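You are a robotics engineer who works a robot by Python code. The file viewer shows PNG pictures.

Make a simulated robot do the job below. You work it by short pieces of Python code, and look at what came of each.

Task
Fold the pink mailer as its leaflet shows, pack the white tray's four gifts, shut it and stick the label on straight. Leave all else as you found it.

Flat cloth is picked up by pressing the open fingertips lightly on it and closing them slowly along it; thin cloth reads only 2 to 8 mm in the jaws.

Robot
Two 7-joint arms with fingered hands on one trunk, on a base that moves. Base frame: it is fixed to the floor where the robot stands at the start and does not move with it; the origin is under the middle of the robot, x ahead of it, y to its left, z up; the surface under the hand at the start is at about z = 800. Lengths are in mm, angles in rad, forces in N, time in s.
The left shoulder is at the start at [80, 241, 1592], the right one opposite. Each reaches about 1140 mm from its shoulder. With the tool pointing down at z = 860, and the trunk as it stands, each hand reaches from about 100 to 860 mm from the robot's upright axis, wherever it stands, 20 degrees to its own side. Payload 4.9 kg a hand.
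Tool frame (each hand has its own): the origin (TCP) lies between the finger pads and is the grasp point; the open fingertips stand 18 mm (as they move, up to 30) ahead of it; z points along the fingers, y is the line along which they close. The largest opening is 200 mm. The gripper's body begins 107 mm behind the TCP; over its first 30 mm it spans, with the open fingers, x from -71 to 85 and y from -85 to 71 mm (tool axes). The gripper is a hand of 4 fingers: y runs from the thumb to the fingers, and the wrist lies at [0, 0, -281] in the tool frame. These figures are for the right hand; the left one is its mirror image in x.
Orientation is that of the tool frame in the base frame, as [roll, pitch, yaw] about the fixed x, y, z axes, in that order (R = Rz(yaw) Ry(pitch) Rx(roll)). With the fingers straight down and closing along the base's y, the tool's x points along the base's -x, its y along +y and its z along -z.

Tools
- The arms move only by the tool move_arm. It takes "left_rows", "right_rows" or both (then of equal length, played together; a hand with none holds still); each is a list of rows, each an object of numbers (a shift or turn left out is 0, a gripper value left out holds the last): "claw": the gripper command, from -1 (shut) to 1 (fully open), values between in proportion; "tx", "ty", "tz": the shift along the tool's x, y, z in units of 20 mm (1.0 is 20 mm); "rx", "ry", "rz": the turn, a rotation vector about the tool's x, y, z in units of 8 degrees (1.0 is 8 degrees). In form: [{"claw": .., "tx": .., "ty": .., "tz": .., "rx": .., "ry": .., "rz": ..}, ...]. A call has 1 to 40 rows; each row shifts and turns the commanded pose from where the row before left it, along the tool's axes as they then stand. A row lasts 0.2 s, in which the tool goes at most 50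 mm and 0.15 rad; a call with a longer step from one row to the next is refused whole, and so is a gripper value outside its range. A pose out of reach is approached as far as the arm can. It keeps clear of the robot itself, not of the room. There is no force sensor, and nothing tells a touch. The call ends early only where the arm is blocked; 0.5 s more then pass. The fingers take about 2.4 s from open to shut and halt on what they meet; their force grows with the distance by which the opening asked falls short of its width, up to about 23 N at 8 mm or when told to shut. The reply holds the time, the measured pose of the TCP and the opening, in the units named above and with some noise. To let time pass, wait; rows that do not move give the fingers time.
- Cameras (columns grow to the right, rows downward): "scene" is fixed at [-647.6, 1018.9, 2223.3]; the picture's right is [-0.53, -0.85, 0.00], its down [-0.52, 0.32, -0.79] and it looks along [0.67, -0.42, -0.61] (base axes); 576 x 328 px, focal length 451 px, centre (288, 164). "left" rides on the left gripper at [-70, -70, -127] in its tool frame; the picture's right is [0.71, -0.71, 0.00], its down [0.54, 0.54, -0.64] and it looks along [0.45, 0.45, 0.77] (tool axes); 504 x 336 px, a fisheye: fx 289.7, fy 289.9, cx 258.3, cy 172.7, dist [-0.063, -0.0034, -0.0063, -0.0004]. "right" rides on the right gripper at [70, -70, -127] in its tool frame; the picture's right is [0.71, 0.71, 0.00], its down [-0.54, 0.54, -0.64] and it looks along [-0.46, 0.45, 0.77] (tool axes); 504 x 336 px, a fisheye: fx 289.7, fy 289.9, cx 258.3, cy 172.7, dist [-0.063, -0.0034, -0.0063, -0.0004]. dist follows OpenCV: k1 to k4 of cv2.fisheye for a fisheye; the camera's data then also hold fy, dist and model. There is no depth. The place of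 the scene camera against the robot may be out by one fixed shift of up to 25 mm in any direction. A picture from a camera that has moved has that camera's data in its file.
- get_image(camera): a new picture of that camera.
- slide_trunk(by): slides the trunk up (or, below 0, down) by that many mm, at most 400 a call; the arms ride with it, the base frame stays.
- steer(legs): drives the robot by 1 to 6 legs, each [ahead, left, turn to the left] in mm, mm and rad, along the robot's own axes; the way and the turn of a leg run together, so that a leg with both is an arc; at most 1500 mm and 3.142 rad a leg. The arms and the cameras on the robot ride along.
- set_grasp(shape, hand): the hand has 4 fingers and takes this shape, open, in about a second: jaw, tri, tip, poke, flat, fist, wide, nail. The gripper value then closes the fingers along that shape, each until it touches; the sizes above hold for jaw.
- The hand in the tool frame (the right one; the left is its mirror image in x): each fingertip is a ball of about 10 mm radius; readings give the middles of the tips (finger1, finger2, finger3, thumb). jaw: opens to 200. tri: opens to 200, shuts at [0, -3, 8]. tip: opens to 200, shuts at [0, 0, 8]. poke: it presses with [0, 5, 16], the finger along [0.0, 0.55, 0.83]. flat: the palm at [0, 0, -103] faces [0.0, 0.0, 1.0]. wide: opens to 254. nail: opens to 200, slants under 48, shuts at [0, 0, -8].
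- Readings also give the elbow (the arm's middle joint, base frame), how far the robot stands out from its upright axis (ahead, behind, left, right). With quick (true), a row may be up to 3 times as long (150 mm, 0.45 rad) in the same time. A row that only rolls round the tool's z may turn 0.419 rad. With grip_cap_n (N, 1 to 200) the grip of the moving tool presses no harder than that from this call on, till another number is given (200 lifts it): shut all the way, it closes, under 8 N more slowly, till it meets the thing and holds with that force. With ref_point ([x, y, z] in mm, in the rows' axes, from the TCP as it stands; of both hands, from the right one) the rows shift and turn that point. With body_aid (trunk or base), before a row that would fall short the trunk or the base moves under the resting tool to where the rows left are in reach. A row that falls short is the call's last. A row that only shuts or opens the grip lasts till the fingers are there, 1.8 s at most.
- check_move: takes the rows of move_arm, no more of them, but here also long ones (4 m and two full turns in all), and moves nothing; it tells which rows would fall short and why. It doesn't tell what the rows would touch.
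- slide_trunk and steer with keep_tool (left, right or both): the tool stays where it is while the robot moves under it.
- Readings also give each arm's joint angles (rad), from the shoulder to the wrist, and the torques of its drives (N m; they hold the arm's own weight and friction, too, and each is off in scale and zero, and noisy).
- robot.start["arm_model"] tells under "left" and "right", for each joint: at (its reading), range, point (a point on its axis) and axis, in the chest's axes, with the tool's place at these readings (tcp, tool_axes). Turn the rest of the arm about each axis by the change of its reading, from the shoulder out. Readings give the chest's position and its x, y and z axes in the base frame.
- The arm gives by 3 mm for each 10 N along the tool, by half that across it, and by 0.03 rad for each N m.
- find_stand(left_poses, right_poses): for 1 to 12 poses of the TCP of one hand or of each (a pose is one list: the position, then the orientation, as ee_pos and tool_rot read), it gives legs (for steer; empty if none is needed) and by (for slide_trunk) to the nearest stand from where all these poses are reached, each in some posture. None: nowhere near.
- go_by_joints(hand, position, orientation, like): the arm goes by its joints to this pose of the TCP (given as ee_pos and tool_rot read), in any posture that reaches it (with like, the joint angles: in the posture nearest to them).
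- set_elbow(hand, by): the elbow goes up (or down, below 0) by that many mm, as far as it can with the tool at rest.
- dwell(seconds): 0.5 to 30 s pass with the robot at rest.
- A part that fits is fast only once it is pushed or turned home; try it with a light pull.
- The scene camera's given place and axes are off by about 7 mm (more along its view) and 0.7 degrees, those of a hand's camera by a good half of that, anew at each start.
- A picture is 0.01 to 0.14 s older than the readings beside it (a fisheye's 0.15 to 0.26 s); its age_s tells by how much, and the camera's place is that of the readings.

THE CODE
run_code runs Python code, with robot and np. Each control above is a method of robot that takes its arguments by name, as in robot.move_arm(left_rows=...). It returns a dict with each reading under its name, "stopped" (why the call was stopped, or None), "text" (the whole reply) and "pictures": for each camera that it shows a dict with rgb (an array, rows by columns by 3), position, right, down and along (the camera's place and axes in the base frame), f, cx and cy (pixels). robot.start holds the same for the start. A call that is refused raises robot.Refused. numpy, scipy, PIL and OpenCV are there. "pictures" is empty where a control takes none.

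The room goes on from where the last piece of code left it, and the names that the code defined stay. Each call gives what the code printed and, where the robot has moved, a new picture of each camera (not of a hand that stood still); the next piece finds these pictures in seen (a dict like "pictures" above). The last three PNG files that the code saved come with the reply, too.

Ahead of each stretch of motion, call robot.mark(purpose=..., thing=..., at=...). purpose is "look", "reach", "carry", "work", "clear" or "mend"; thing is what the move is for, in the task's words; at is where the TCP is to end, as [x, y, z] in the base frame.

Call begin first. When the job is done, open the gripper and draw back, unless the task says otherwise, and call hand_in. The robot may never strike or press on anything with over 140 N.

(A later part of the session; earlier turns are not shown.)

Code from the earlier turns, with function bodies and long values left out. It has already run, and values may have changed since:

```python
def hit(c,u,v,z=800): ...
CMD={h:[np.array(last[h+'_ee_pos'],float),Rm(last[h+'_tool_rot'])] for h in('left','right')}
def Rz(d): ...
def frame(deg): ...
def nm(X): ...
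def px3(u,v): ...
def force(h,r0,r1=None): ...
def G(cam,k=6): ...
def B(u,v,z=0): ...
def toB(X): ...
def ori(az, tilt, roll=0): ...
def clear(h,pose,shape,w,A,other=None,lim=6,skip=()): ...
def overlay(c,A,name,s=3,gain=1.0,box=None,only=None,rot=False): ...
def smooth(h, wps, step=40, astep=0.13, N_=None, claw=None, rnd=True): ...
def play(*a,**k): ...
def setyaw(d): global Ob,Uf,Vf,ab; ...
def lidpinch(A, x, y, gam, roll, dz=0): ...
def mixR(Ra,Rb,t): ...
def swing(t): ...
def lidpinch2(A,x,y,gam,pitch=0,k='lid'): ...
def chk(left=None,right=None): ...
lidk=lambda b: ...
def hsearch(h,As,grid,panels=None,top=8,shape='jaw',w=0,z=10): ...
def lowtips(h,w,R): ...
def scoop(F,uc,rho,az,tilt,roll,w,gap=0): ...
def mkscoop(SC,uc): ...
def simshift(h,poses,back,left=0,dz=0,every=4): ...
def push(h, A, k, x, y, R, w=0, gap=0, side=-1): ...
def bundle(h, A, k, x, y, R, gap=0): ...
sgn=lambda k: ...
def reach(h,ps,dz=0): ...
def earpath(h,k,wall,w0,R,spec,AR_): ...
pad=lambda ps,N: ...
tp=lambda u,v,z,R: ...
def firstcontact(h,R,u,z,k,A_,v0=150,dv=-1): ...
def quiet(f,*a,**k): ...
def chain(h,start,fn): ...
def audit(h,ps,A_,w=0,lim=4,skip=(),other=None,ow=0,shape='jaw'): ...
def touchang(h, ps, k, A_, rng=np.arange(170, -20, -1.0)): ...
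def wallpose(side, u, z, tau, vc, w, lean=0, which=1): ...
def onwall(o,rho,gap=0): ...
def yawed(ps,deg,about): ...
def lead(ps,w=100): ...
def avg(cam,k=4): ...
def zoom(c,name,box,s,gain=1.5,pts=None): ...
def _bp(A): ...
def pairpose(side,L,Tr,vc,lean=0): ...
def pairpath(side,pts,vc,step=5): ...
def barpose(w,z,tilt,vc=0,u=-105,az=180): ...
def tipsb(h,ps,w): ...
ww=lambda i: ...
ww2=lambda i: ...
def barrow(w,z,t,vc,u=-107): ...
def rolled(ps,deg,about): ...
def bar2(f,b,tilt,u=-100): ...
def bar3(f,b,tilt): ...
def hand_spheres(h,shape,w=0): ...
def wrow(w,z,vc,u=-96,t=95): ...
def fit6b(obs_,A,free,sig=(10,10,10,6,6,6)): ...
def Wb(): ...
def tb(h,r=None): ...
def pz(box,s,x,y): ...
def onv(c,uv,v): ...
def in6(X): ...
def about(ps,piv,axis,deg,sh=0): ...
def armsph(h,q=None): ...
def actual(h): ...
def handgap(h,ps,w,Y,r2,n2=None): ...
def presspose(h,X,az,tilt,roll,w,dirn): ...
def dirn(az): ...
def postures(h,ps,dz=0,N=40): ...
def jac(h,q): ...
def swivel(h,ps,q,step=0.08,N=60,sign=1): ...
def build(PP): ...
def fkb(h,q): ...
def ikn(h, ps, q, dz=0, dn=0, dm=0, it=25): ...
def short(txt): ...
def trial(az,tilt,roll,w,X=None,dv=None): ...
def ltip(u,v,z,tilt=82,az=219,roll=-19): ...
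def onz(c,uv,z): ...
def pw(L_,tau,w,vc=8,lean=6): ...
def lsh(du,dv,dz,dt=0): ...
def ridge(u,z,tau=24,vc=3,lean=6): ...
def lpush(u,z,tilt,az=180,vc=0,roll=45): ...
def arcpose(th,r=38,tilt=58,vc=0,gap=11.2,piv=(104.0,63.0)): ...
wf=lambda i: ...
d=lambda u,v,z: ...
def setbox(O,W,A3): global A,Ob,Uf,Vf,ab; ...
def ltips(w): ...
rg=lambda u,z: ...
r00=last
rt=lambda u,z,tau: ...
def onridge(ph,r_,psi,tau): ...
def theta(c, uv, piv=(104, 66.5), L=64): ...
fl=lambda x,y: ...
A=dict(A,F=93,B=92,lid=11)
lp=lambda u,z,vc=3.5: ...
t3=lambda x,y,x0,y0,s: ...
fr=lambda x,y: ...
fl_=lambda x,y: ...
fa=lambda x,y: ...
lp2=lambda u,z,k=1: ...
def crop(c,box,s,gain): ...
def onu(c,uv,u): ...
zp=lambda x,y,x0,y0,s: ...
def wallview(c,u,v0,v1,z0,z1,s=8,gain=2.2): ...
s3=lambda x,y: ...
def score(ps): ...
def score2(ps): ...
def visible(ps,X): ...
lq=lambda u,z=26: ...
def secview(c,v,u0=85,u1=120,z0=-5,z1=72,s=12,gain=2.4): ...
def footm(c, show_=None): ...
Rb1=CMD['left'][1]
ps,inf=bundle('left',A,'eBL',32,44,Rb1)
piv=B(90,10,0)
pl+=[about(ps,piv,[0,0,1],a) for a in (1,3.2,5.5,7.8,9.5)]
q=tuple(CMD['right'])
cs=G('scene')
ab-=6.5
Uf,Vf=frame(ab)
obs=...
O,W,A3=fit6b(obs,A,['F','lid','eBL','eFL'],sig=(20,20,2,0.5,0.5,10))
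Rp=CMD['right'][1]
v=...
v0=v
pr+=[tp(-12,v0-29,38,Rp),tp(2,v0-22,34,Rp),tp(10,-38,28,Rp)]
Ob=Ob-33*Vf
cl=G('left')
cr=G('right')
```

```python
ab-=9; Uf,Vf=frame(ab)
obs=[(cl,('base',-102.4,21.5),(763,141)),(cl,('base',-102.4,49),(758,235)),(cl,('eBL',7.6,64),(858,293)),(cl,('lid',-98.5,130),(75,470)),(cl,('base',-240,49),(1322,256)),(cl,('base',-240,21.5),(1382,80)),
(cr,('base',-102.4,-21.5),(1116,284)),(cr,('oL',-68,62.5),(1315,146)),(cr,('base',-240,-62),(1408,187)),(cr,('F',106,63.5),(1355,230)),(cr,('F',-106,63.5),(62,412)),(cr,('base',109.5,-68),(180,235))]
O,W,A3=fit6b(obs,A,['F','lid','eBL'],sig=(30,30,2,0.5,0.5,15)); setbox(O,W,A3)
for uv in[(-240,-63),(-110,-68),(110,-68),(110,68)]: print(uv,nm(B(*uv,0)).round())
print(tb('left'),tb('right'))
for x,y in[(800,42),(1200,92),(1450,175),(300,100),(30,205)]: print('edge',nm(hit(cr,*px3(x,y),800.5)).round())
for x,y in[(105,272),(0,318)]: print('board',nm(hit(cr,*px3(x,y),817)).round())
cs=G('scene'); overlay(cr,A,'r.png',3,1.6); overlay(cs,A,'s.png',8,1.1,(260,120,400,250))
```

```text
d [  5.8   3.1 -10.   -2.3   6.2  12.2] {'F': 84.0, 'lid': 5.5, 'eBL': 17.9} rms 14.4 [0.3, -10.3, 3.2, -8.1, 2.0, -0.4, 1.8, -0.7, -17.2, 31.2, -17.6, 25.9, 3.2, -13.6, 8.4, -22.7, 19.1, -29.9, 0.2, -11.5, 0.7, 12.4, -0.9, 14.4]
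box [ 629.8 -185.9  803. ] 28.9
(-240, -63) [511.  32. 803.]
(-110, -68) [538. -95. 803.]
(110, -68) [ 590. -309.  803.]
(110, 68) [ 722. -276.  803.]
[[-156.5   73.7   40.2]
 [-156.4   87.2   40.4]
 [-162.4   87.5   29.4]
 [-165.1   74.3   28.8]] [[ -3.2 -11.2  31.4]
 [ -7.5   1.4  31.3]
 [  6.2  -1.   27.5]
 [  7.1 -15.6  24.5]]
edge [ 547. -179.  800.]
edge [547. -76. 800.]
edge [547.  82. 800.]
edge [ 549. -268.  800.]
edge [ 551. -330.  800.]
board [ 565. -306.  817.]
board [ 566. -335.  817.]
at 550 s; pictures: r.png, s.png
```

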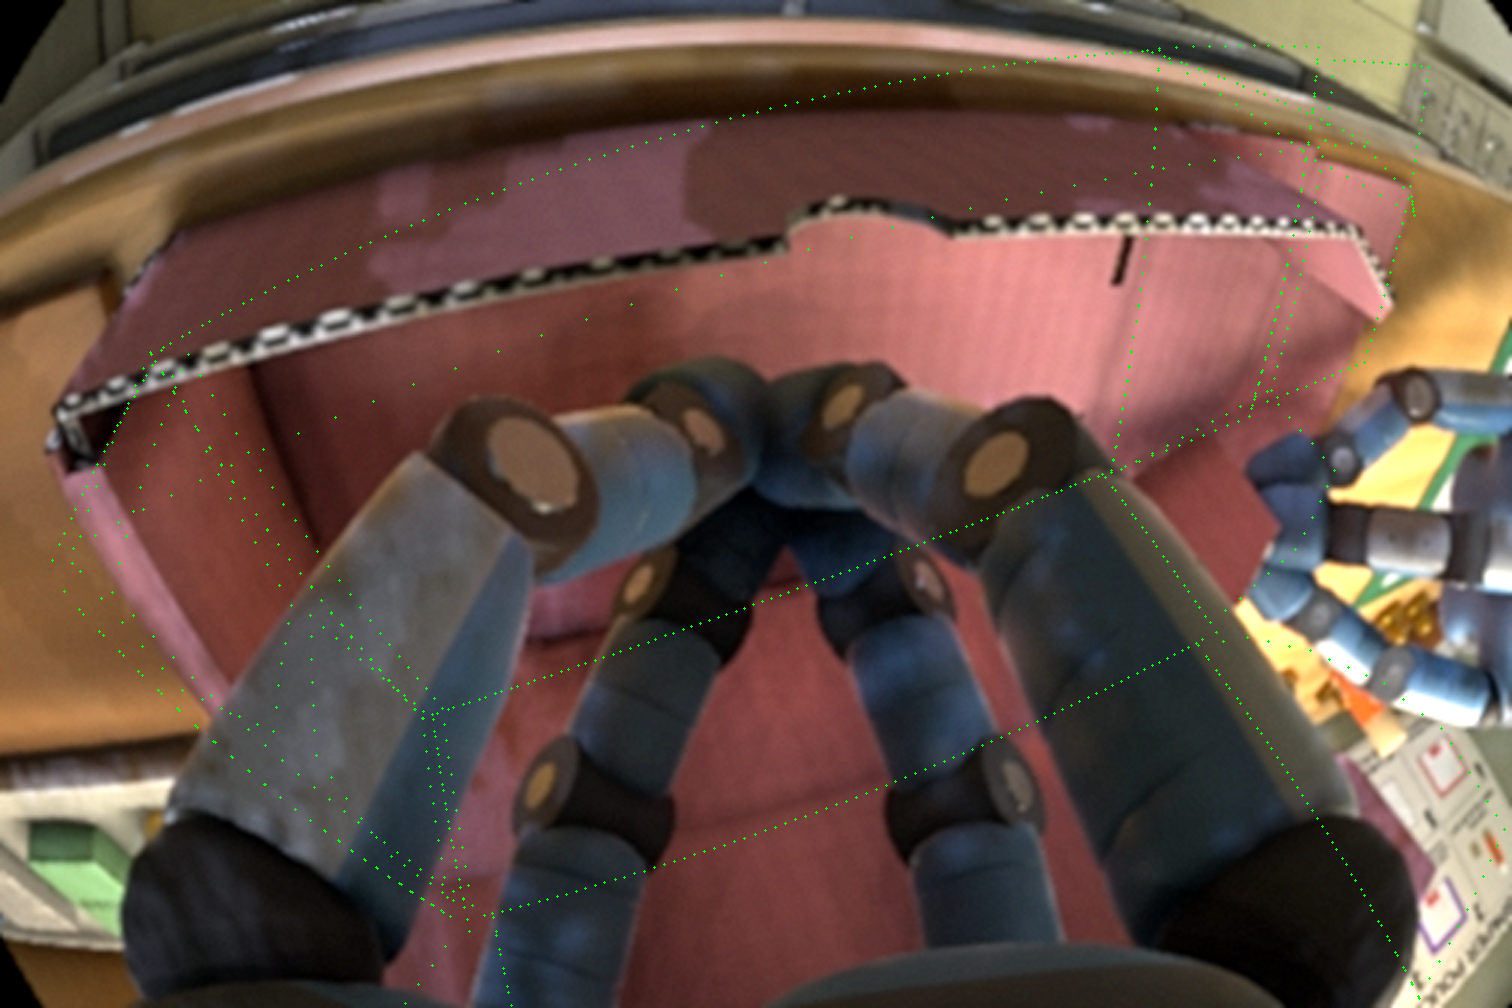

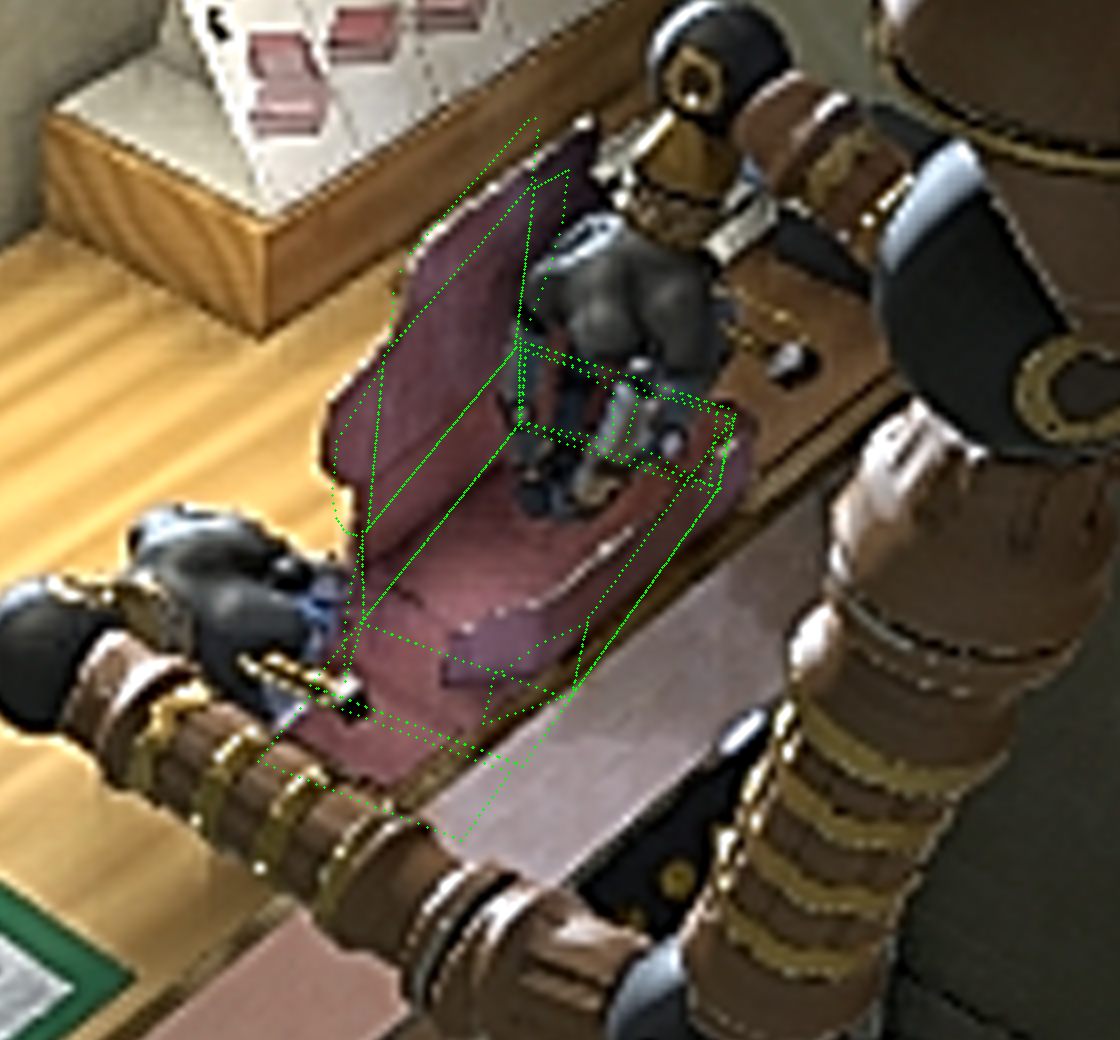

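```python
ab-=12; Uf,Vf=frame(ab); A.update(lid=10,eBL=30)
obs[4]=(cl,('base',-240,-21.5),(1322,256)); obs[5]=(cl,('base',-240,-49),(1382,80))
O,W,A3=fit6b(obs,A,['F','lid','eBL'],sig=(30,30,2,0.5,0.5,15)); setbox(O,W,A3)
for uv in[(-240,-63),(-110,-68),(110,-68),(110,68)]: print(uv,nm(B(*uv,0)).round())
print(tb('left'),tb('right'))
overlay(cr,A,'r.png',3,1.6); overlay(cl,A,'l.png',3,1.6)
```

```text
d [ 1.2 -1.5 -3.5  0.4  0.3  1.4] {'F': 87.6, 'lid': 10.9, 'eBL': 36.0} rms 2.11 [1.1, 3.7, 0.7, 3.5, -0.2, 0.1, 0.1, -0.0, -2.5, 2.4, -2.5, 1.9, 0.4, -2.4, 0.8, -2.9, 1.7, -4.6, 1.6, 0.4, -1.1, 0.5, -3.5, -1.4]
box [ 628.3 -187.2  803. ] 18.3
(-240, -63) [552.  49. 803.]
(-110, -68) [554. -81. 803.]
(110, -68) [ 567. -301.  803.]
(110, 68) [ 702. -293.  803.]
[[-168.6   45.3   40.2]
 [-170.9   58.5   40.4]
 [-176.9   57.7   29.4]
 [-177.1   44.2   28.8]] [[ -2.3 -10.   31.4]
 [ -8.8   1.6  31.3]
 [  5.    1.8  27.5]
 [  8.7 -12.4  24.5]]
at 550 s; pictures: r.png, l.png
```

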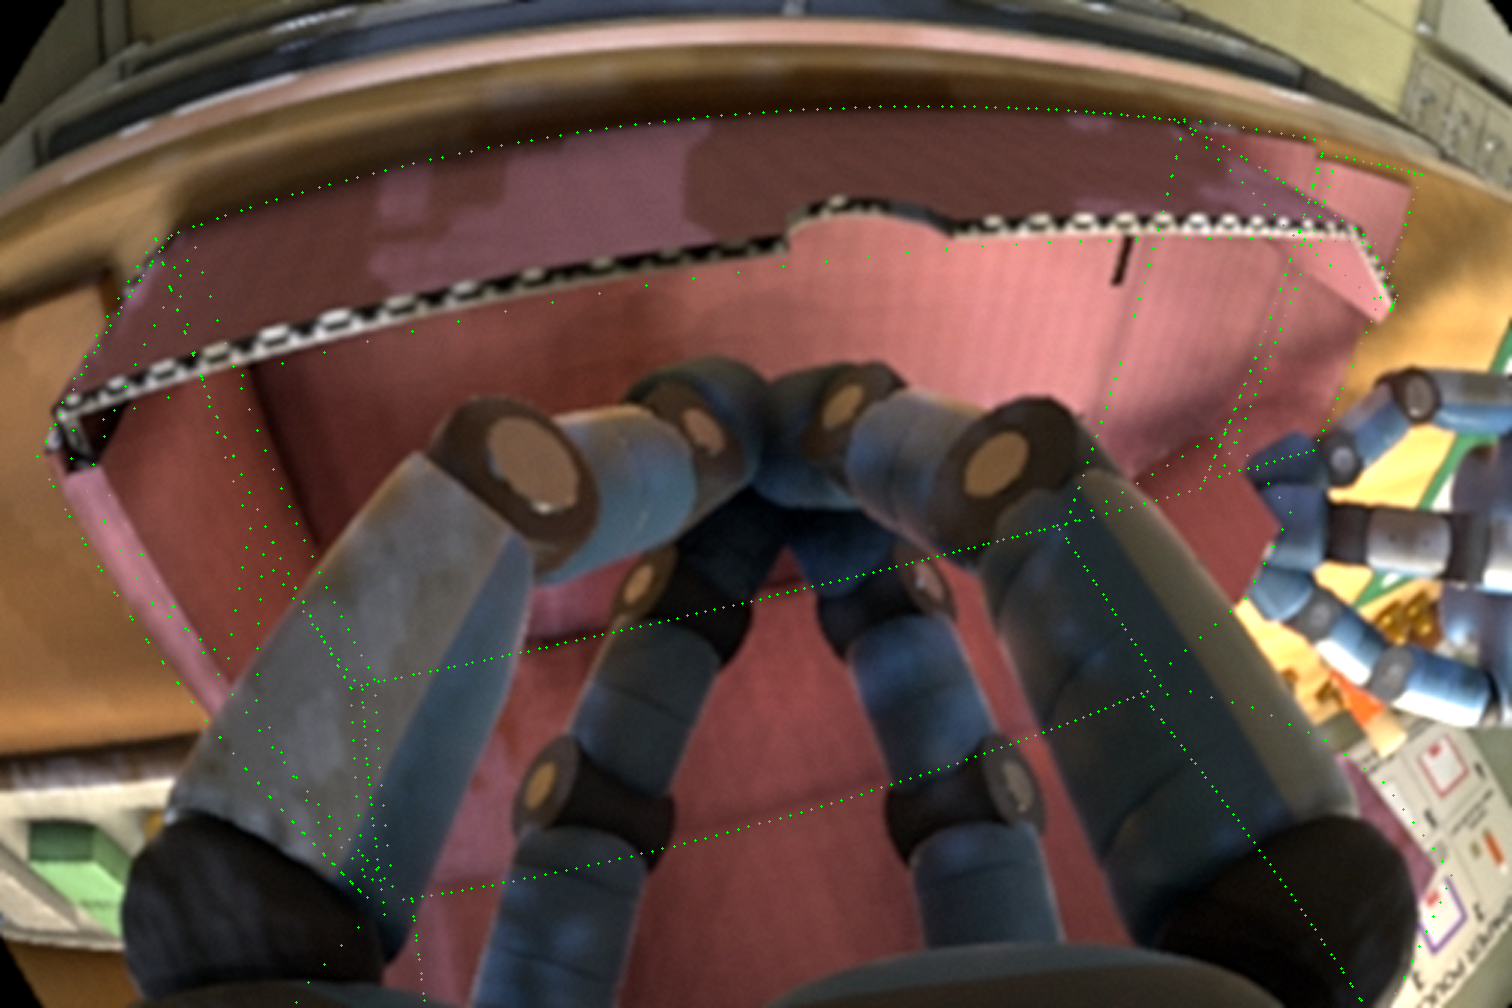

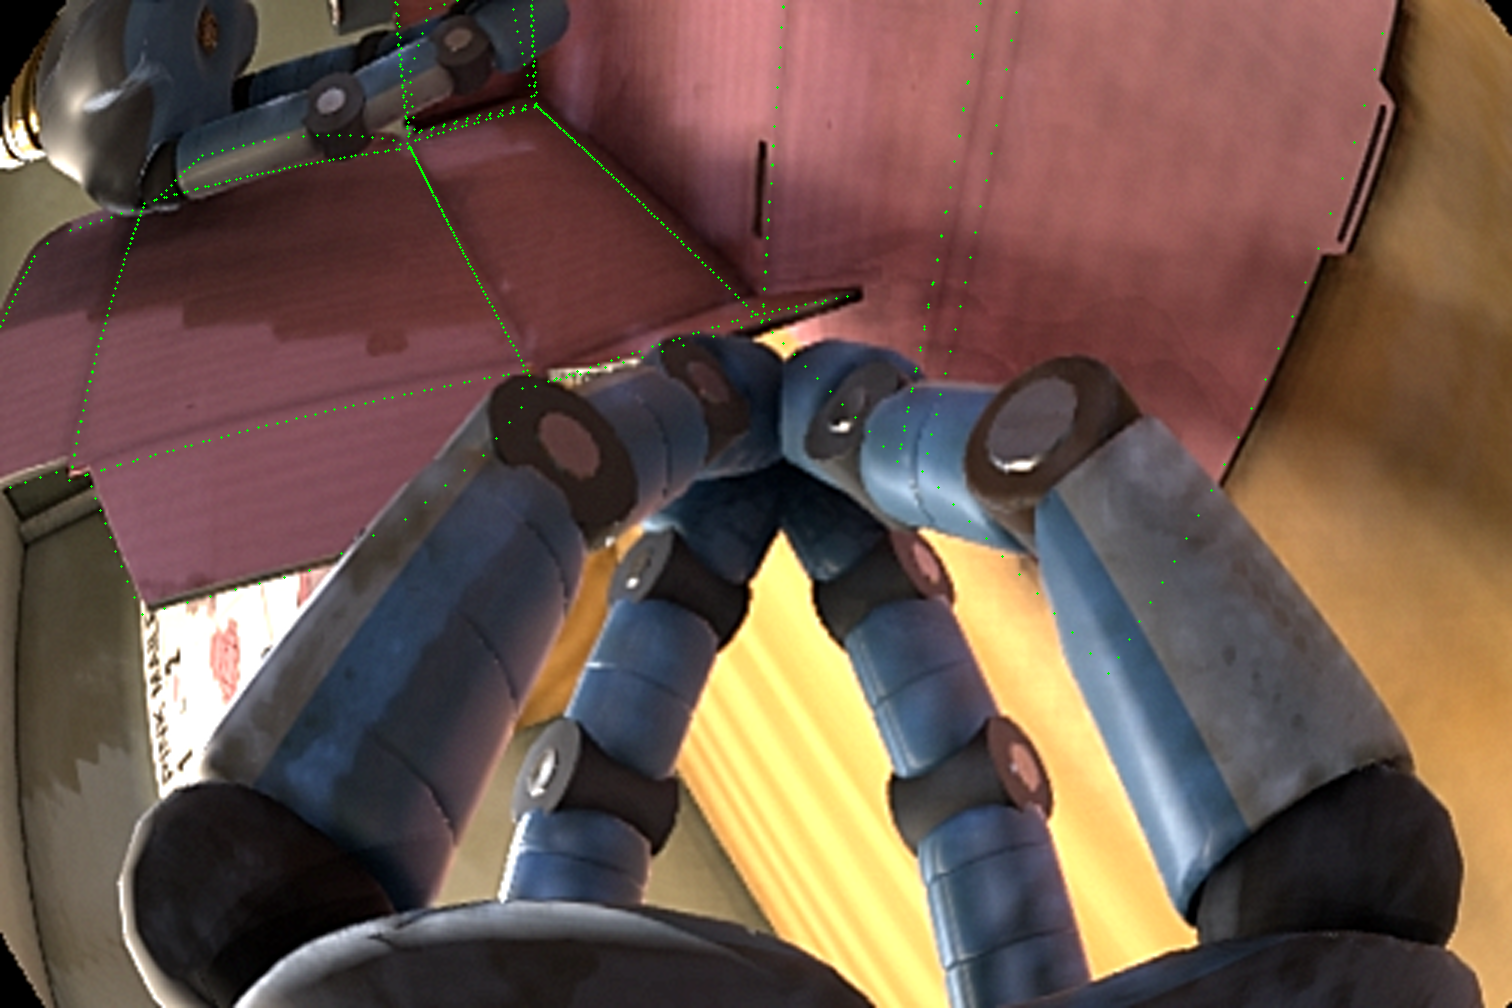

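```python
Rb1=ori(172,60,45); A['eBL']=34
ps,inf=bundle('left',A,'eBL',32,24,Rb1); print(toB(ps[0]+ps[1]@[0,0,9]).round(1),inf, clear('left',ps,'jaw',0,A,lim=8))
piv=B(105,0,0)
pl=smooth('left',[tp(-165,66,33,Rb1),(ps[0]+4*Vf,Rb1)],step=15)
pl+=[about(ps,piv,[0,0,1],a) for a in (1,2.8,4.6,6.4,7.6)]
q=tuple(CMD['right']); pr=[q]*(len(pl)-5)+[(q[0]-Vf*x+Uf*x*0.5,q[1]) for x in(1,4,7,10,12)]
print(short(chk(pl,pr)))
robot.mark(purpose='mend',thing='pink mailer, turned so its left wall overhangs the bench',at=list(pl[-1][0]))
play(left=pl,right=pr)
Ob=piv+Rz(6)@(Ob-piv); ab+=6; Uf,Vf=frame(ab); A['eBL']=44
cl=G('left');cr=G('right'); overlay(cl,A,'l.png',3,1.5); overlay(cr,A,'r.png',3,1.6)
```

```text
[-137.6   72.9   31.8] ('f1d', [52.0, 39.0], np.float64(20.0)) [('eBL', 'f1d', -1), ('eBL', 'f1tip', 0), ('eBL', 'f1m', 0), ('eBL', 'thtip', 5), ('eBL', 'thd', 7)]
every row is in reach
  >> left joints allow a turn about the tool's z of: [2.269, -3.665]
  >> right joints allow a turn about the tool's z of: [3.665, -2.269]
left [647.3 139.6 842. ] err [ 1.6 -0.1  2.7] [ 0.1 -0.1 -0.1] w 0.0 jaw q [ 0.8   0.18 -0.86  1.52  1.17 -1.5  -0.68]
right [641.2 -34.2 839.2] err [-1.1  1.3 -0.3] [-0.1 -0.1  0.1] w 0.0 jaw q [ 0.35  0.04 -0.4   1.92  0.35 -1.84 -0.7 ]
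t 552.4 stopped None
at 552 s; pictures: scene, right, left, l.png, r.png
```

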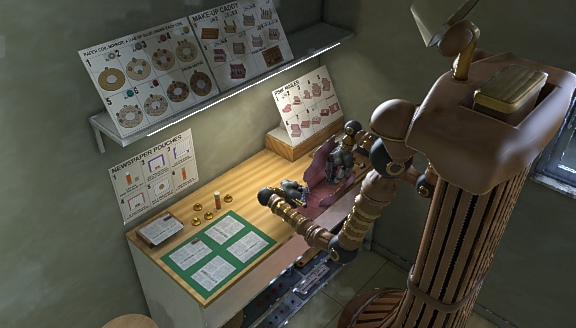

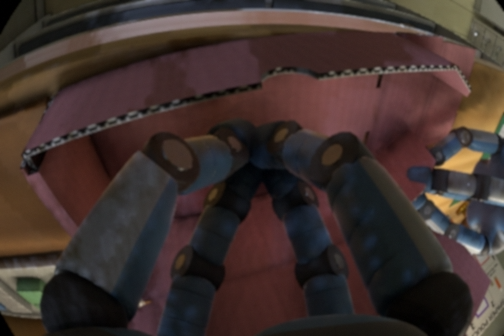

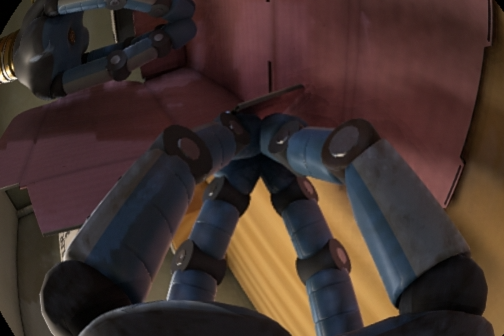

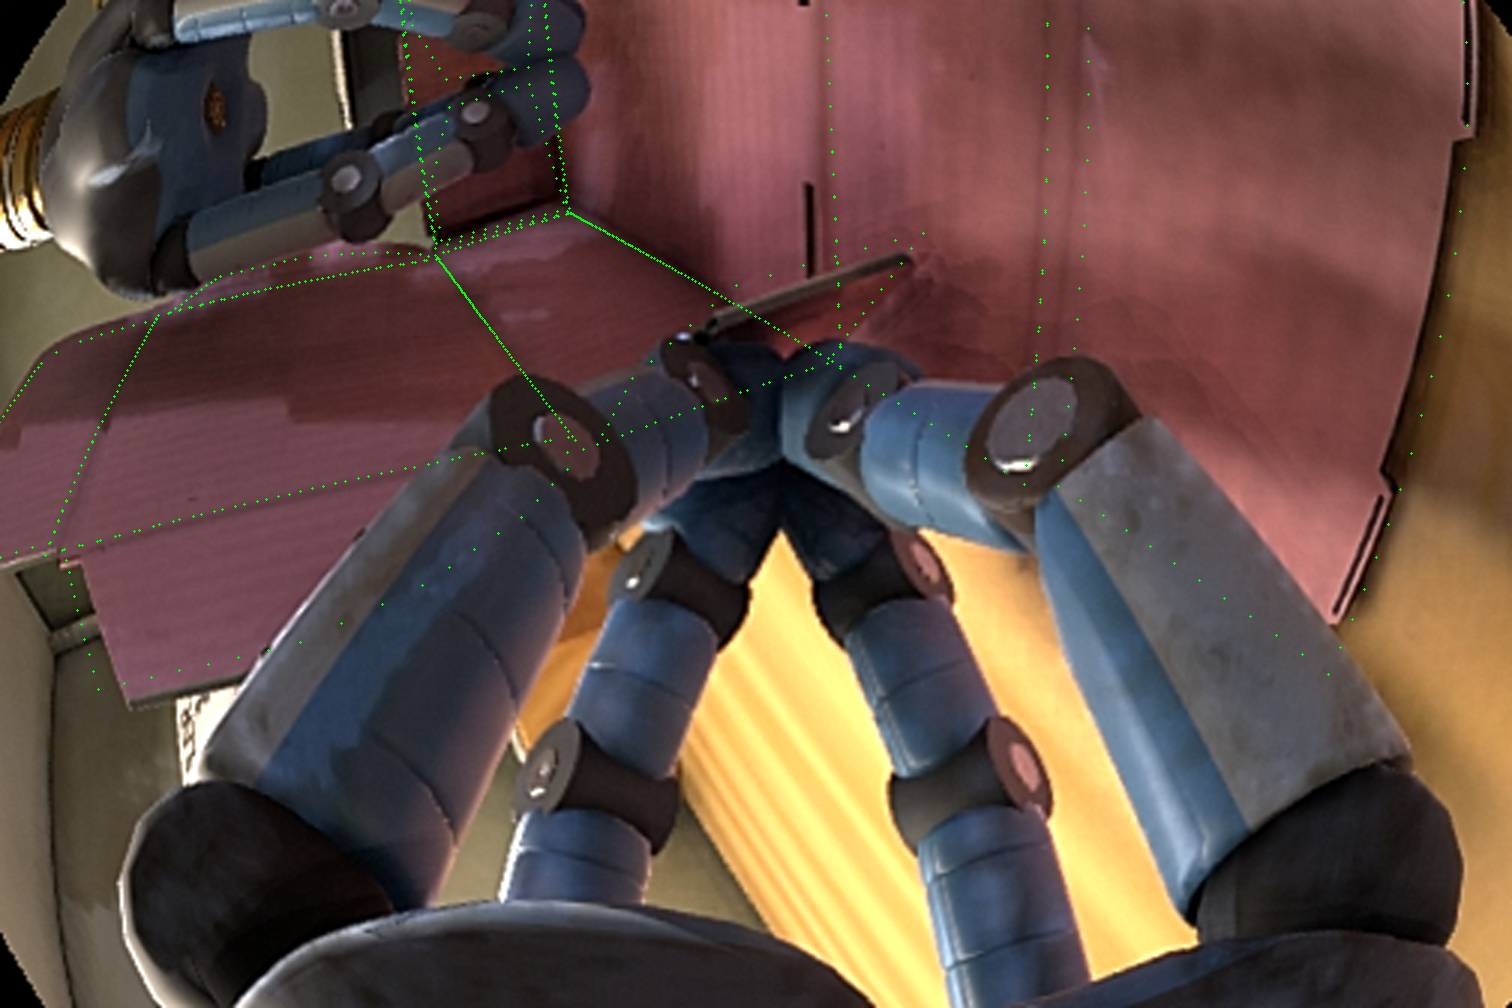

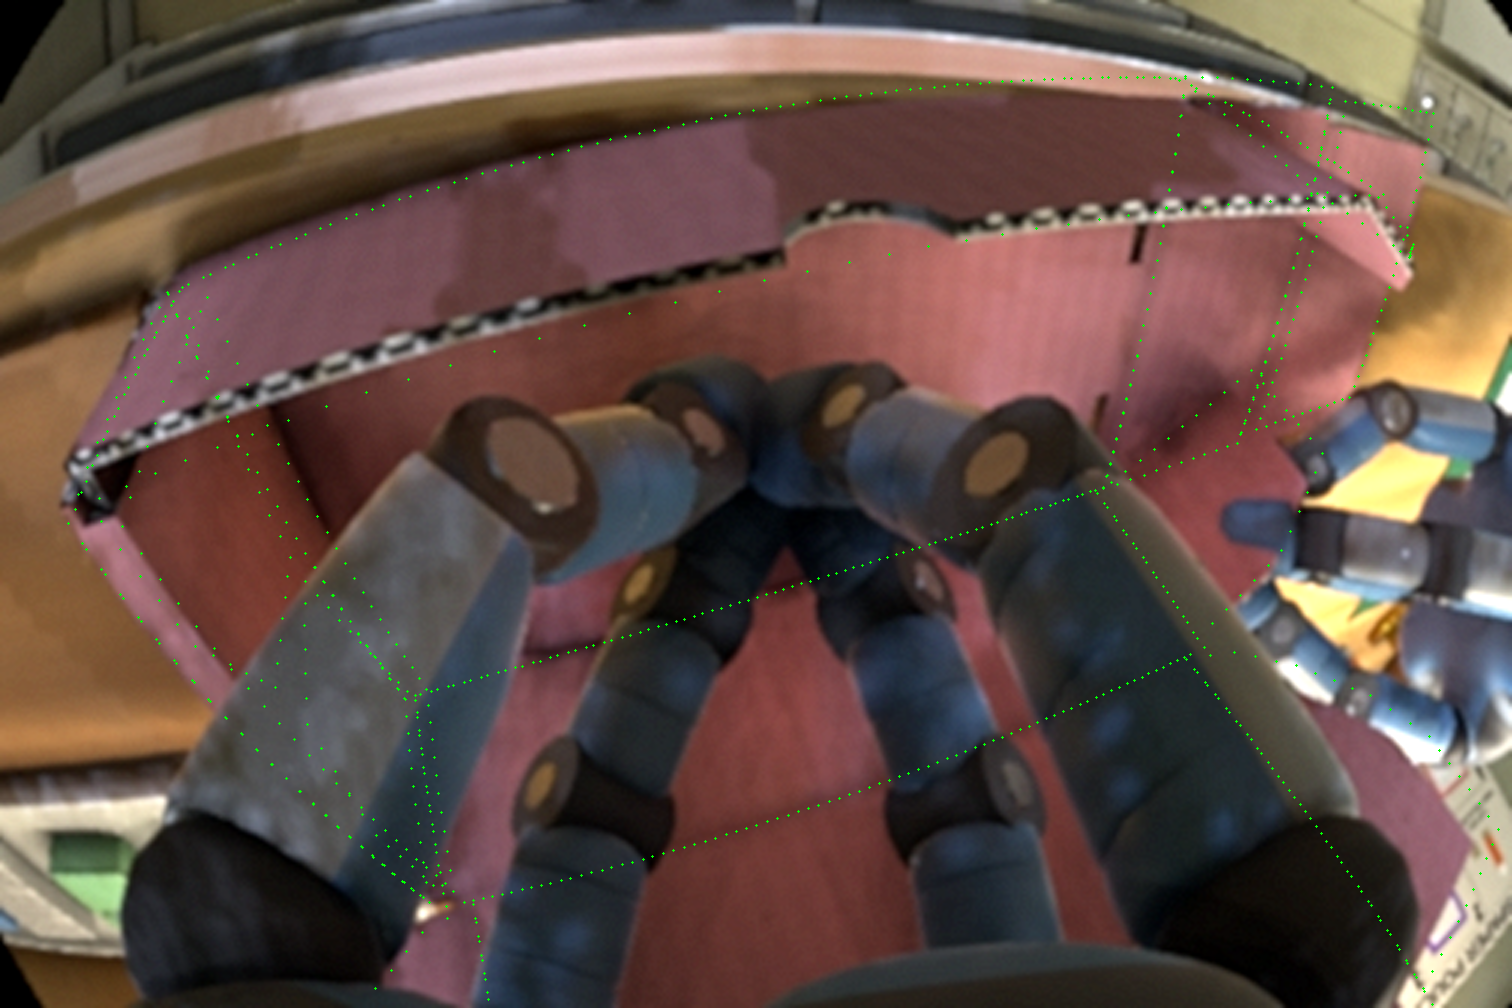

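```python
oL_=[(cl,('base',-102.4,21.5),(808,184)),(cl,('base',-102.4,-21.5),(803,5)),(cl,('base',-240,-21.5),(1455,140)),(cl,('base',-240,21.5),(1383,470)),(cl,('eBL',7.6,64),(908,260)),(cl,('eBL',44,63),(715,328)),(cl,('lid',-98.5,130),(65,565))]
oR_=[(cr,('base',-102.4,-21.5),(1135,262)),(cr,('base',-102.4,21.5),(1102,395)),(cr,('base',-240,-62),(1428,150)),(cr,('F',106,63.5),(1372,203)),(cr,('F',-106,63.5),(75,462)),(cr,('base',109.5,-68),(160,292)),(cr,('eFL',-44,63),(1410,272))]
fit6b(oL_,A,['lid','eBL'],sig=(30,30,.5,0.3,0.3,15)); fit6b(oR_,A,['F','eFL'],sig=(30,30,.5,0.3,0.3,15))
O,W,A3=fit6b(oL_+oR_,A,['F','lid','eBL','eFL'],sig=(30,30,2,0.5,0.5,15)); setbox(O,W,A3)
for uv in[(-240,-62),(-110,-68),(110,-68),(110,68)]: print(uv,nm(B(*uv,0)).round())
print(tb('left'),tb('right'))
```

```text
d [ 1.4 -0.6  0.1 -0.2  0.4 -2.3] {'lid': 9.7, 'eBL': 43.3} rms 0.96 [0.1, 0.3, -0.2, 0.1, -1.0, 0.6, -0.9, -0.3, 0.6, 0.6, 1.8, -1.6, -1.8, 0.7]
d [ 1.8  3.  -0.3  0.   0.1 -2.1] {'F': 83.4, 'eFL': 26.6} rms 1.13 [-0.6, 1.2, 0.0, 0.7, -1.0, -1.2, 1.7, -0.0, -1.9, 1.3, 1.7, -1.4, 0.2, 0.1]
d [ 2.1  2.1 -0.9 -0.1  0.6 -1.7] {'F': 84.2, 'lid': 10.3, 'eBL': 44.2, 'eFL': 27.2} rms 1.21 [0.4, 1.8, -0.1, 1.7, -1.7, 0.8, -1.4, -0.0, 0.1, 0.8, 1.5, -1.5, -1.0, 0.4, -0.4, 0.1, 0.3, -0.4, 0.5, -2.6, 1.5, -0.1, -2.1, 1.6, 1.4, -2.0, 0.3, 0.1]
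box [ 619.8 -190.1  803. ] 22.5
(-240, -62) [527.  40. 803.]
(-110, -68) [538. -90. 803.]
(110, -68) [ 567. -308.  803.]
(110, 68) [ 702. -290.  803.]
[[-139.    53.8   39.6]
 [-138.5   67.2   39.8]
 [-144.5   67.7   28.8]
 [-147.5   54.5   28.2]] [[  0.6 -14.7  30.8]
 [ -5.1  -2.6  30.8]
 [  8.8  -3.5  27. ]
 [ 11.3 -17.9  24. ]]
at 552 s; pictures: none, as the robot has not moved
```

```python
qpin=tp(8,-4,10,ori(-22,19,-28))
def evalear(k,e,R,A_,x=34,y=44):
    A2={**A_,k:e}; ps,inf=bundle('left',A2,k,sgn(k)*x,y,R)
    c=clear('left',ps,'jaw',0,A2,lim=25,skip=(k,),other=('right',qpin,'jaw',0)); return ps,inf,c
for k,A_,azs in(('eBL',{**A,'eFL':27},(195,205,215,225,235)),('eFL',{**A,'eBL':82},(150,160,170,180,190))):
    res=[]
    for az in azs:
        for tilt in(30,40,50,60):
            for roll in(20,45,70):
                ps,inf,c=evalear(k,160,ori(az,tilt,roll),A_); res.append((min(c[0][2] if c else 25,(inf[1][1]-25)/2),az,tilt,roll,inf[:2],toB(ps[0]+ps[1]@[0,0,9]).round().tolist(),c[:3]))
    res.sort(key=lambda x:-x[0])
    for x in res[:7]: print(k,x)
```

```text
eBL (10.0, 225, 40, 20, ('f2tip', [39.0, 45.0]), [-72.0, 35.0, 36.0], [('lid', 'f2p', 12), ('eFL', 'thp', 13), ('lid', 'f2m', 13)])
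eBL (9.0, 235, 40, 20, ('f2tip', [39.0, 43.0]), [-72.0, 35.0, 36.0], [('eFL', 'thp', 12), ('F', 'thp', 14), ('lid', 'f2p', 15)])
eBL (7.5, 225, 40, 45, ('f2tip', [37.0, 40.0]), [-72.0, 35.0, 36.0], [('lid', 'f2p', 8), ('dL', 'f2p', 8), ('lid', 'f2m', 9)])
eBL (7.5, 235, 30, 20, ('f2d', [57.0, 40.0]), [-73.0, 32.0, 36.0], [('lid', 'f2p', 8), ('lid', 'f2m', 9), ('dL', 'palm', 13)])
eBL (7.0, 235, 40, 45, ('f2tip', [37.0, 39.0]), [-71.0, 35.0, 35.0], [('B', 'f2m', 13), ('lid', 'f2m', 13), ('dL', 'f2p', 13)])
eBL (7, 235, 40, 70, ('f1tip', [39.0, 50.0]), [-71.0, 36.0, 35.0], [('HAND palm', 'cam', 7), ('B', 'f2d', 14), ('B', 'f2tip', 14)])
eBL (6.5, 215, 50, 70, ('f2tip', [36.0, 38.0]), [-71.0, 35.0, 35.0], [('dL', 'f2p', 8), ('dL', 'f2m', 9), ('B', 'f2m', 10)])
eFL (7, 180, 30, 45, ('f1d', [-56.0, 45.0]), [-74.0, -31.0, 38.0], [('eBL', 'f3m', 7), ('F', 'thm', 8), ('F', 'f1m', 13)])
eFL (6.5, 190, 30, 20, ('f1m', [-58.0, 38.0]), [-76.0, -25.0, 38.0], [('eBL', 'f3m', 7), ('F', 'f1m', 10), ('eBL', 'f3d', 15)])
eFL (4.5, 180, 30, 20, ('f1m', [-58.0, 34.0]), [-76.0, -26.0, 38.0], [('eBL', 'f3m', 9), ('F', 'f1m', 10), ('dL', 'palm', 13)])
eFL (4, 180, 40, 45, ('f1d', [-56.0, 41.0]), [-73.0, -32.0, 38.0], [('eBL', 'f3m', 4), ('F', 'thm', 8), ('F', 'f1m', 12)])
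eFL (4, 180, 50, 45, ('f1m', [-62.0, 34.0]), [-73.0, -33.0, 38.0], [('eBL', 'f3m', 4), ('F', 'thm', 6), ('F', 'f1m', 10)])
eFL (3, 170, 30, 45, ('f1d', [-56.0, 42.0]), [-74.0, -31.0, 38.0], [('dL', 'palm', 3), ('eBL', 'f3m', 4), ('eBL', 'f3p', 12)])
eFL (3, 190, 40, 20, ('f1m', [-58.0, 34.0]), [-76.0, -25.0, 38.0], [('eBL', 'f3m', 3), ('F', 'f1m', 8), ('eBL', 'f3d', 14)])
at 552 s; pictures: none, as the robot has not moved
```

```python
piv=B(110,-68,0); p0=tuple(CMD['left'])
pl=[about(p0,piv,[0,0,1],a,-Vf*b) for a,b in((1.1,0.5),(2.2,1.5))]
Ob=piv+Rz(2.0)@(Ob-piv); ab+=2.0; Uf,Vf=frame(ab)
Rp=ori(-22,19,-28)
pr=[tp(6,-8,24,Rp),tp(7,-6,19,Rp),tp(8,-5,12,Rp),tp(8,-5,5,Rp),tp(8,-5,0,Rp)]
pl+=[pl[-1]]*3
Ra,Rb=pl[-1][1],ori(222,42,25); wp=[]
for e,f in((62,.15),(88,.42),(112,.68),(136,.9),(160,1)):
    ps,inf,c=evalear('eBL',e,mixR(Ra,Rb,f),{**A,'eFL':27}); wp.append(ps); print(e,toB(ps[0]+ps[1]@[0,0,9]).round(),inf[:2],c[:3])
st=chain('left',pl[-1],lambda:smooth('left',wp,step=18,astep=0.11))
Rf0=ori(205,50,42)
out=chain('left',st[-1],lambda:smooth('left',[tp(-84,20,40,Rb),tp(-108,6,52,Rb),tp(-135,-12,80,mixR(Rb,Rf0,.4)),tp(-162,-55,84,mixR(Rb,Rf0,.9)),tp(-166,-84,56,Rf0)],step=26))
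pl+=st+[st[-1]]+out
audit('left',out[2:],{**A,'eBL':85},lim=4,other=[pr[-1]]); print(len(pl),short(chk(pad(pl,len(pl)),pad(pr,len(pl)))))
robot.mark(purpose='work',thing='back left ear of the pink mailer',at=list(st[-1][0]))
play(left=pl,right=pr); A['eBL']=80
print(force('right',r00),tb('right'))
cl=G('left');cr=G('right'); overlay(cl,A,'l.png',3,1.5); overlay(cr,A,'r.png',3,1.6)
```

```text
62 [-144.   40.   35.] ('f1tip', [38.0, 48.0]) [('oL', 'thtip', 18), ('oL', 'f3tip', 18), ('oL', 'thd', 19)]
88 [-127.   26.   36.] ('f1tip', [37.0, 50.0]) [('dL', 'f2p', 11), ('dL', 'f2m', 14), ('oL', 'thtip', 19)]
112 [-107.   21.   36.] ('f2tip', [39.0, 38.0]) [('eFL', 'thp', 3), ('eFL', 'thm', 13), ('dL', 'f2p', 18)]
136 [-88.  24.  36.] ('f2tip', [39.0, 41.0]) [('eFL', 'thp', 3), ('base', 'thtip', 18), ('base', 'thd', 20)]
160 [-72.  35.  36.] ('f2tip', [39.0, 44.0]) [('eFL', 'thp', 11), ('lid', 'f2p', 12), ('lid', 'f2m', 12)]
22 every row is in reach
  >> left joints allow a turn about the tool's z of: [4.363, 0.0]
  >> right joints allow a turn about the tool's z of: [3.665, -2.269]
left [491.8  99.4 867.2] err [-1.   1.4  2.4] [ 0.2  0.  -0.2] w 0.0 jaw q [ 0.16 -0.48 -0.18  2.21  0.64 -1.25 -0.3 ]
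right [637.6 -34.3 824.3] err [-4.7  0.5 12.8] [-0.  -0.1  0.3] w 0.0 jaw q [ 0.35  0.04 -0.4   1.88  0.34 -1.81 -0.73]
t 559.1 stopped None
[-4.6  2.9 30.4] [[  0.1 -11.8  16.5]
 [ -5.4  -0.7  15.6]
 [  8.3  -0.6  13. ]
 [ 10.2 -13.9  11.7]]
at 559 s; pictures: scene, right, left, l.png, r.png
```

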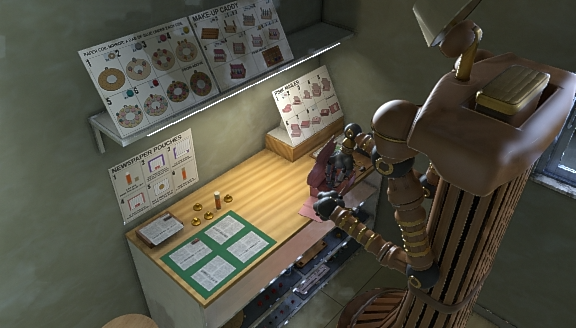

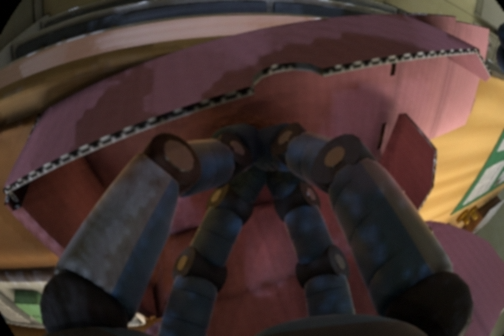

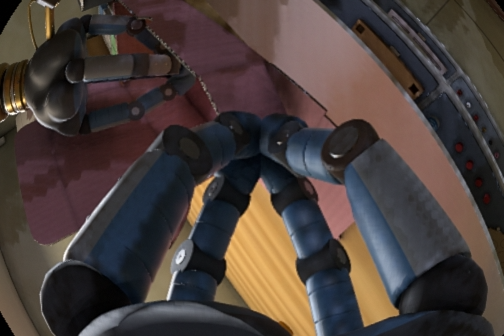

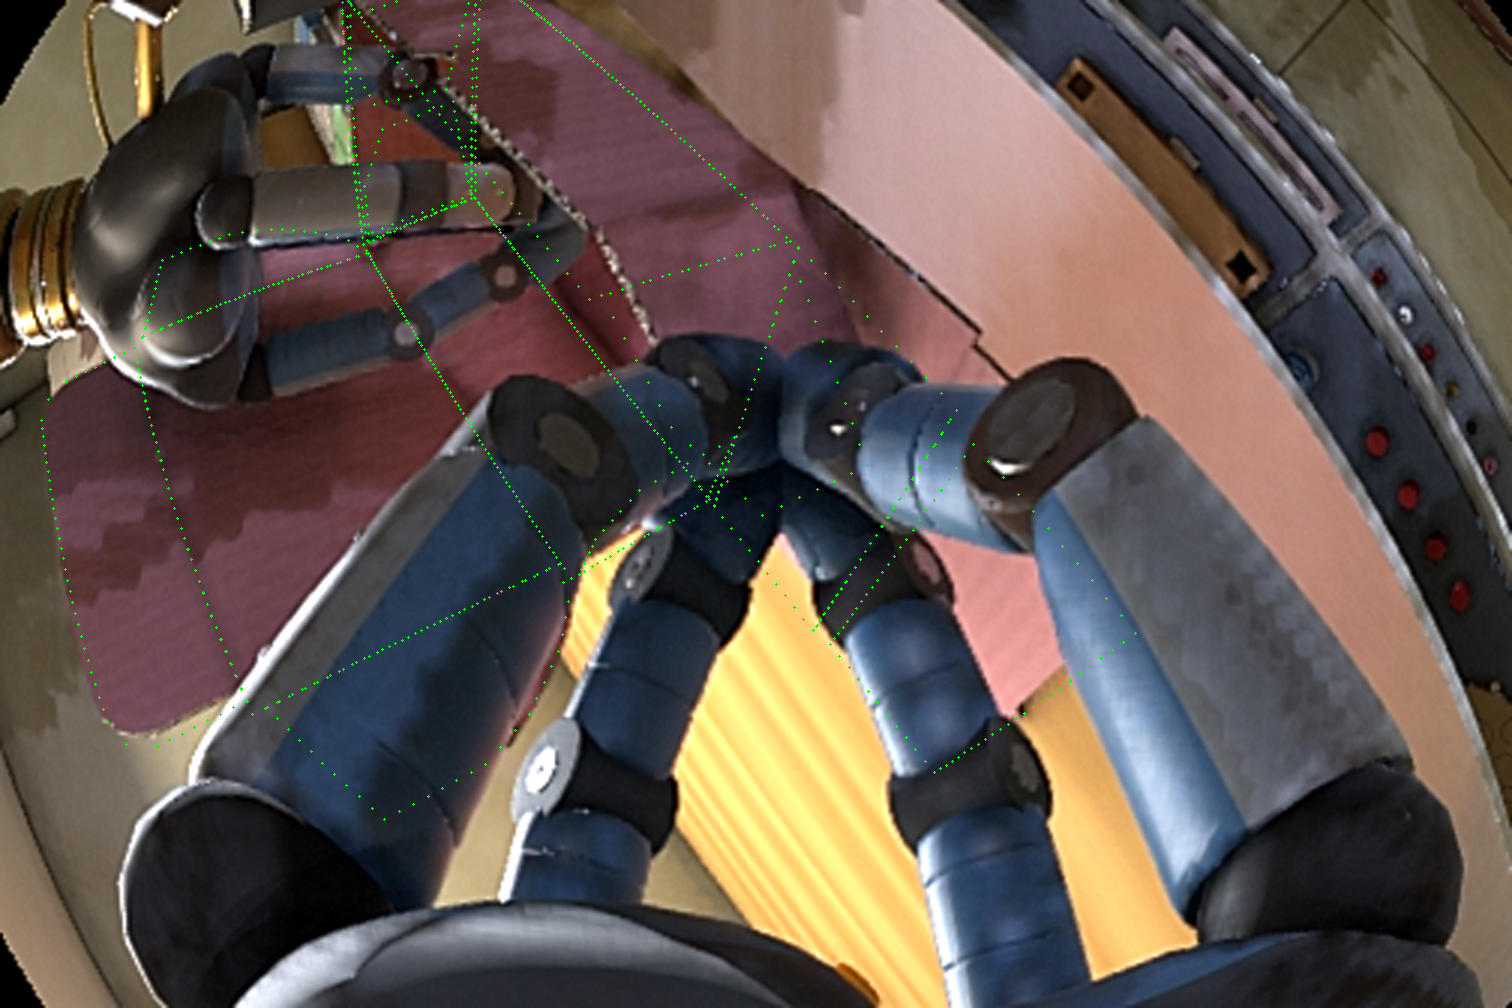

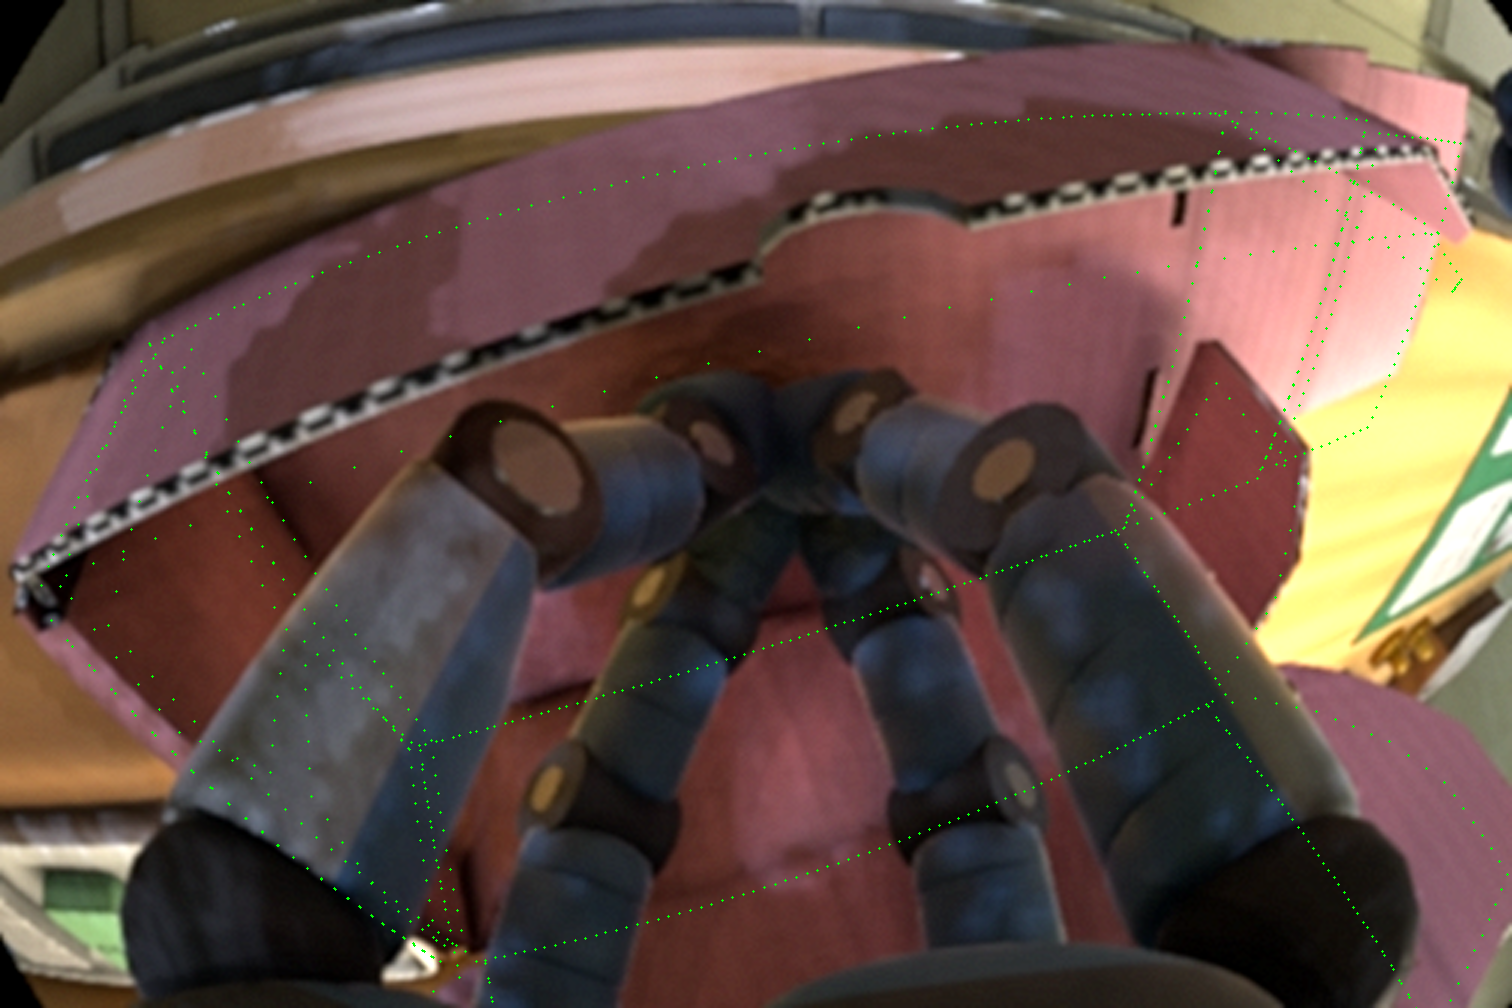

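```python
ab+=3; Uf,Vf=frame(ab)
oR_=[(cr,('base',-102.4,-21.5),(1178,224)),(cr,('base',-102.4,21.5),(1152,370)),(cr,('base',-102.4,49),(1138,446)),(cr,('oL',-68,62.5),(1367,52)),(cr,('base',-240,-62),(1467,88)),(cr,('F',106,63.5),(1432,155)),(cr,('F',-106,63.5),(18,575)),(cr,('base',109.5,-68),(140,330)),(cr,('eFL',-44,63),(1470,220)),(cr,('eBL',7.6,64),(1205,343)),(cr,('eBL',44,63),(1303,450))]
oL_=[(cl,('oL',-68,62.5),(980,335)),(cl,('F',106,63.5),(592,228)),(cl,('base',-109.5,-68),(800,186)),(cl,('tuck',-93,0),(235,690))]
O,W,A3=fit6b(oL_+oR_,A,['F','B','lid','eBL','eFL'],sig=(30,30,2,0.5,0.5,15)); setbox(O,W,A3)
for uv in[(-240,-62),(-110,-68),(110,-68),(110,68)]: print(uv,nm(B(*uv,0)).round())
print(tb('left'),tb('right'))
overlay(cr,A,'r.png',3,1.6); overlay(cl,A,'l.png',3,1.6); cs=G('scene'); overlay(cs,A,'s.png',8,1.1,(260,120,400,250))
```

```text
d [-0.4 -9.2 -1.8  0.4  0.6  0.9] {'F': 84.9, 'B': 84.9, 'lid': 12.7, 'eBL': 89.3, 'eFL': 25.9} rms 0.82 [-0.9, 1.1, -1.7, 1.0, 1.2, 1.0, 0.3, -0.1, -0.2, 0.5, 0.6, -0.3, 0.2, -0.1, -0.0, 0.1, -0.8, -1.6, 1.2, -0.4, -0.2, -0.9, -1.4, 0.8, -0.8, -0.3, 0.9, -0.3, -1.1, 0.0]
box [ 606.6 -189.9  803. ] 28.4
(-240, -62) [490.  29. 803.]
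(-110, -68) [515. -99. 803.]
(110, -68) [ 566. -313.  803.]
(110, 68) [ 698. -281.  803.]
[[-165.1  -68.7   62.3]
 [-170.1  -56.3   63.2]
 [-177.6  -58.5   53.5]
 [-175.1  -71.7   52.6]] [[-0.2 -2.6 16.5]
 [-4.9  9.  15.6]
 [ 8.8  8.1 13. ]
 [ 9.8 -5.3 11.7]]
at 559 s; pictures: r.png, l.png, s.png
```

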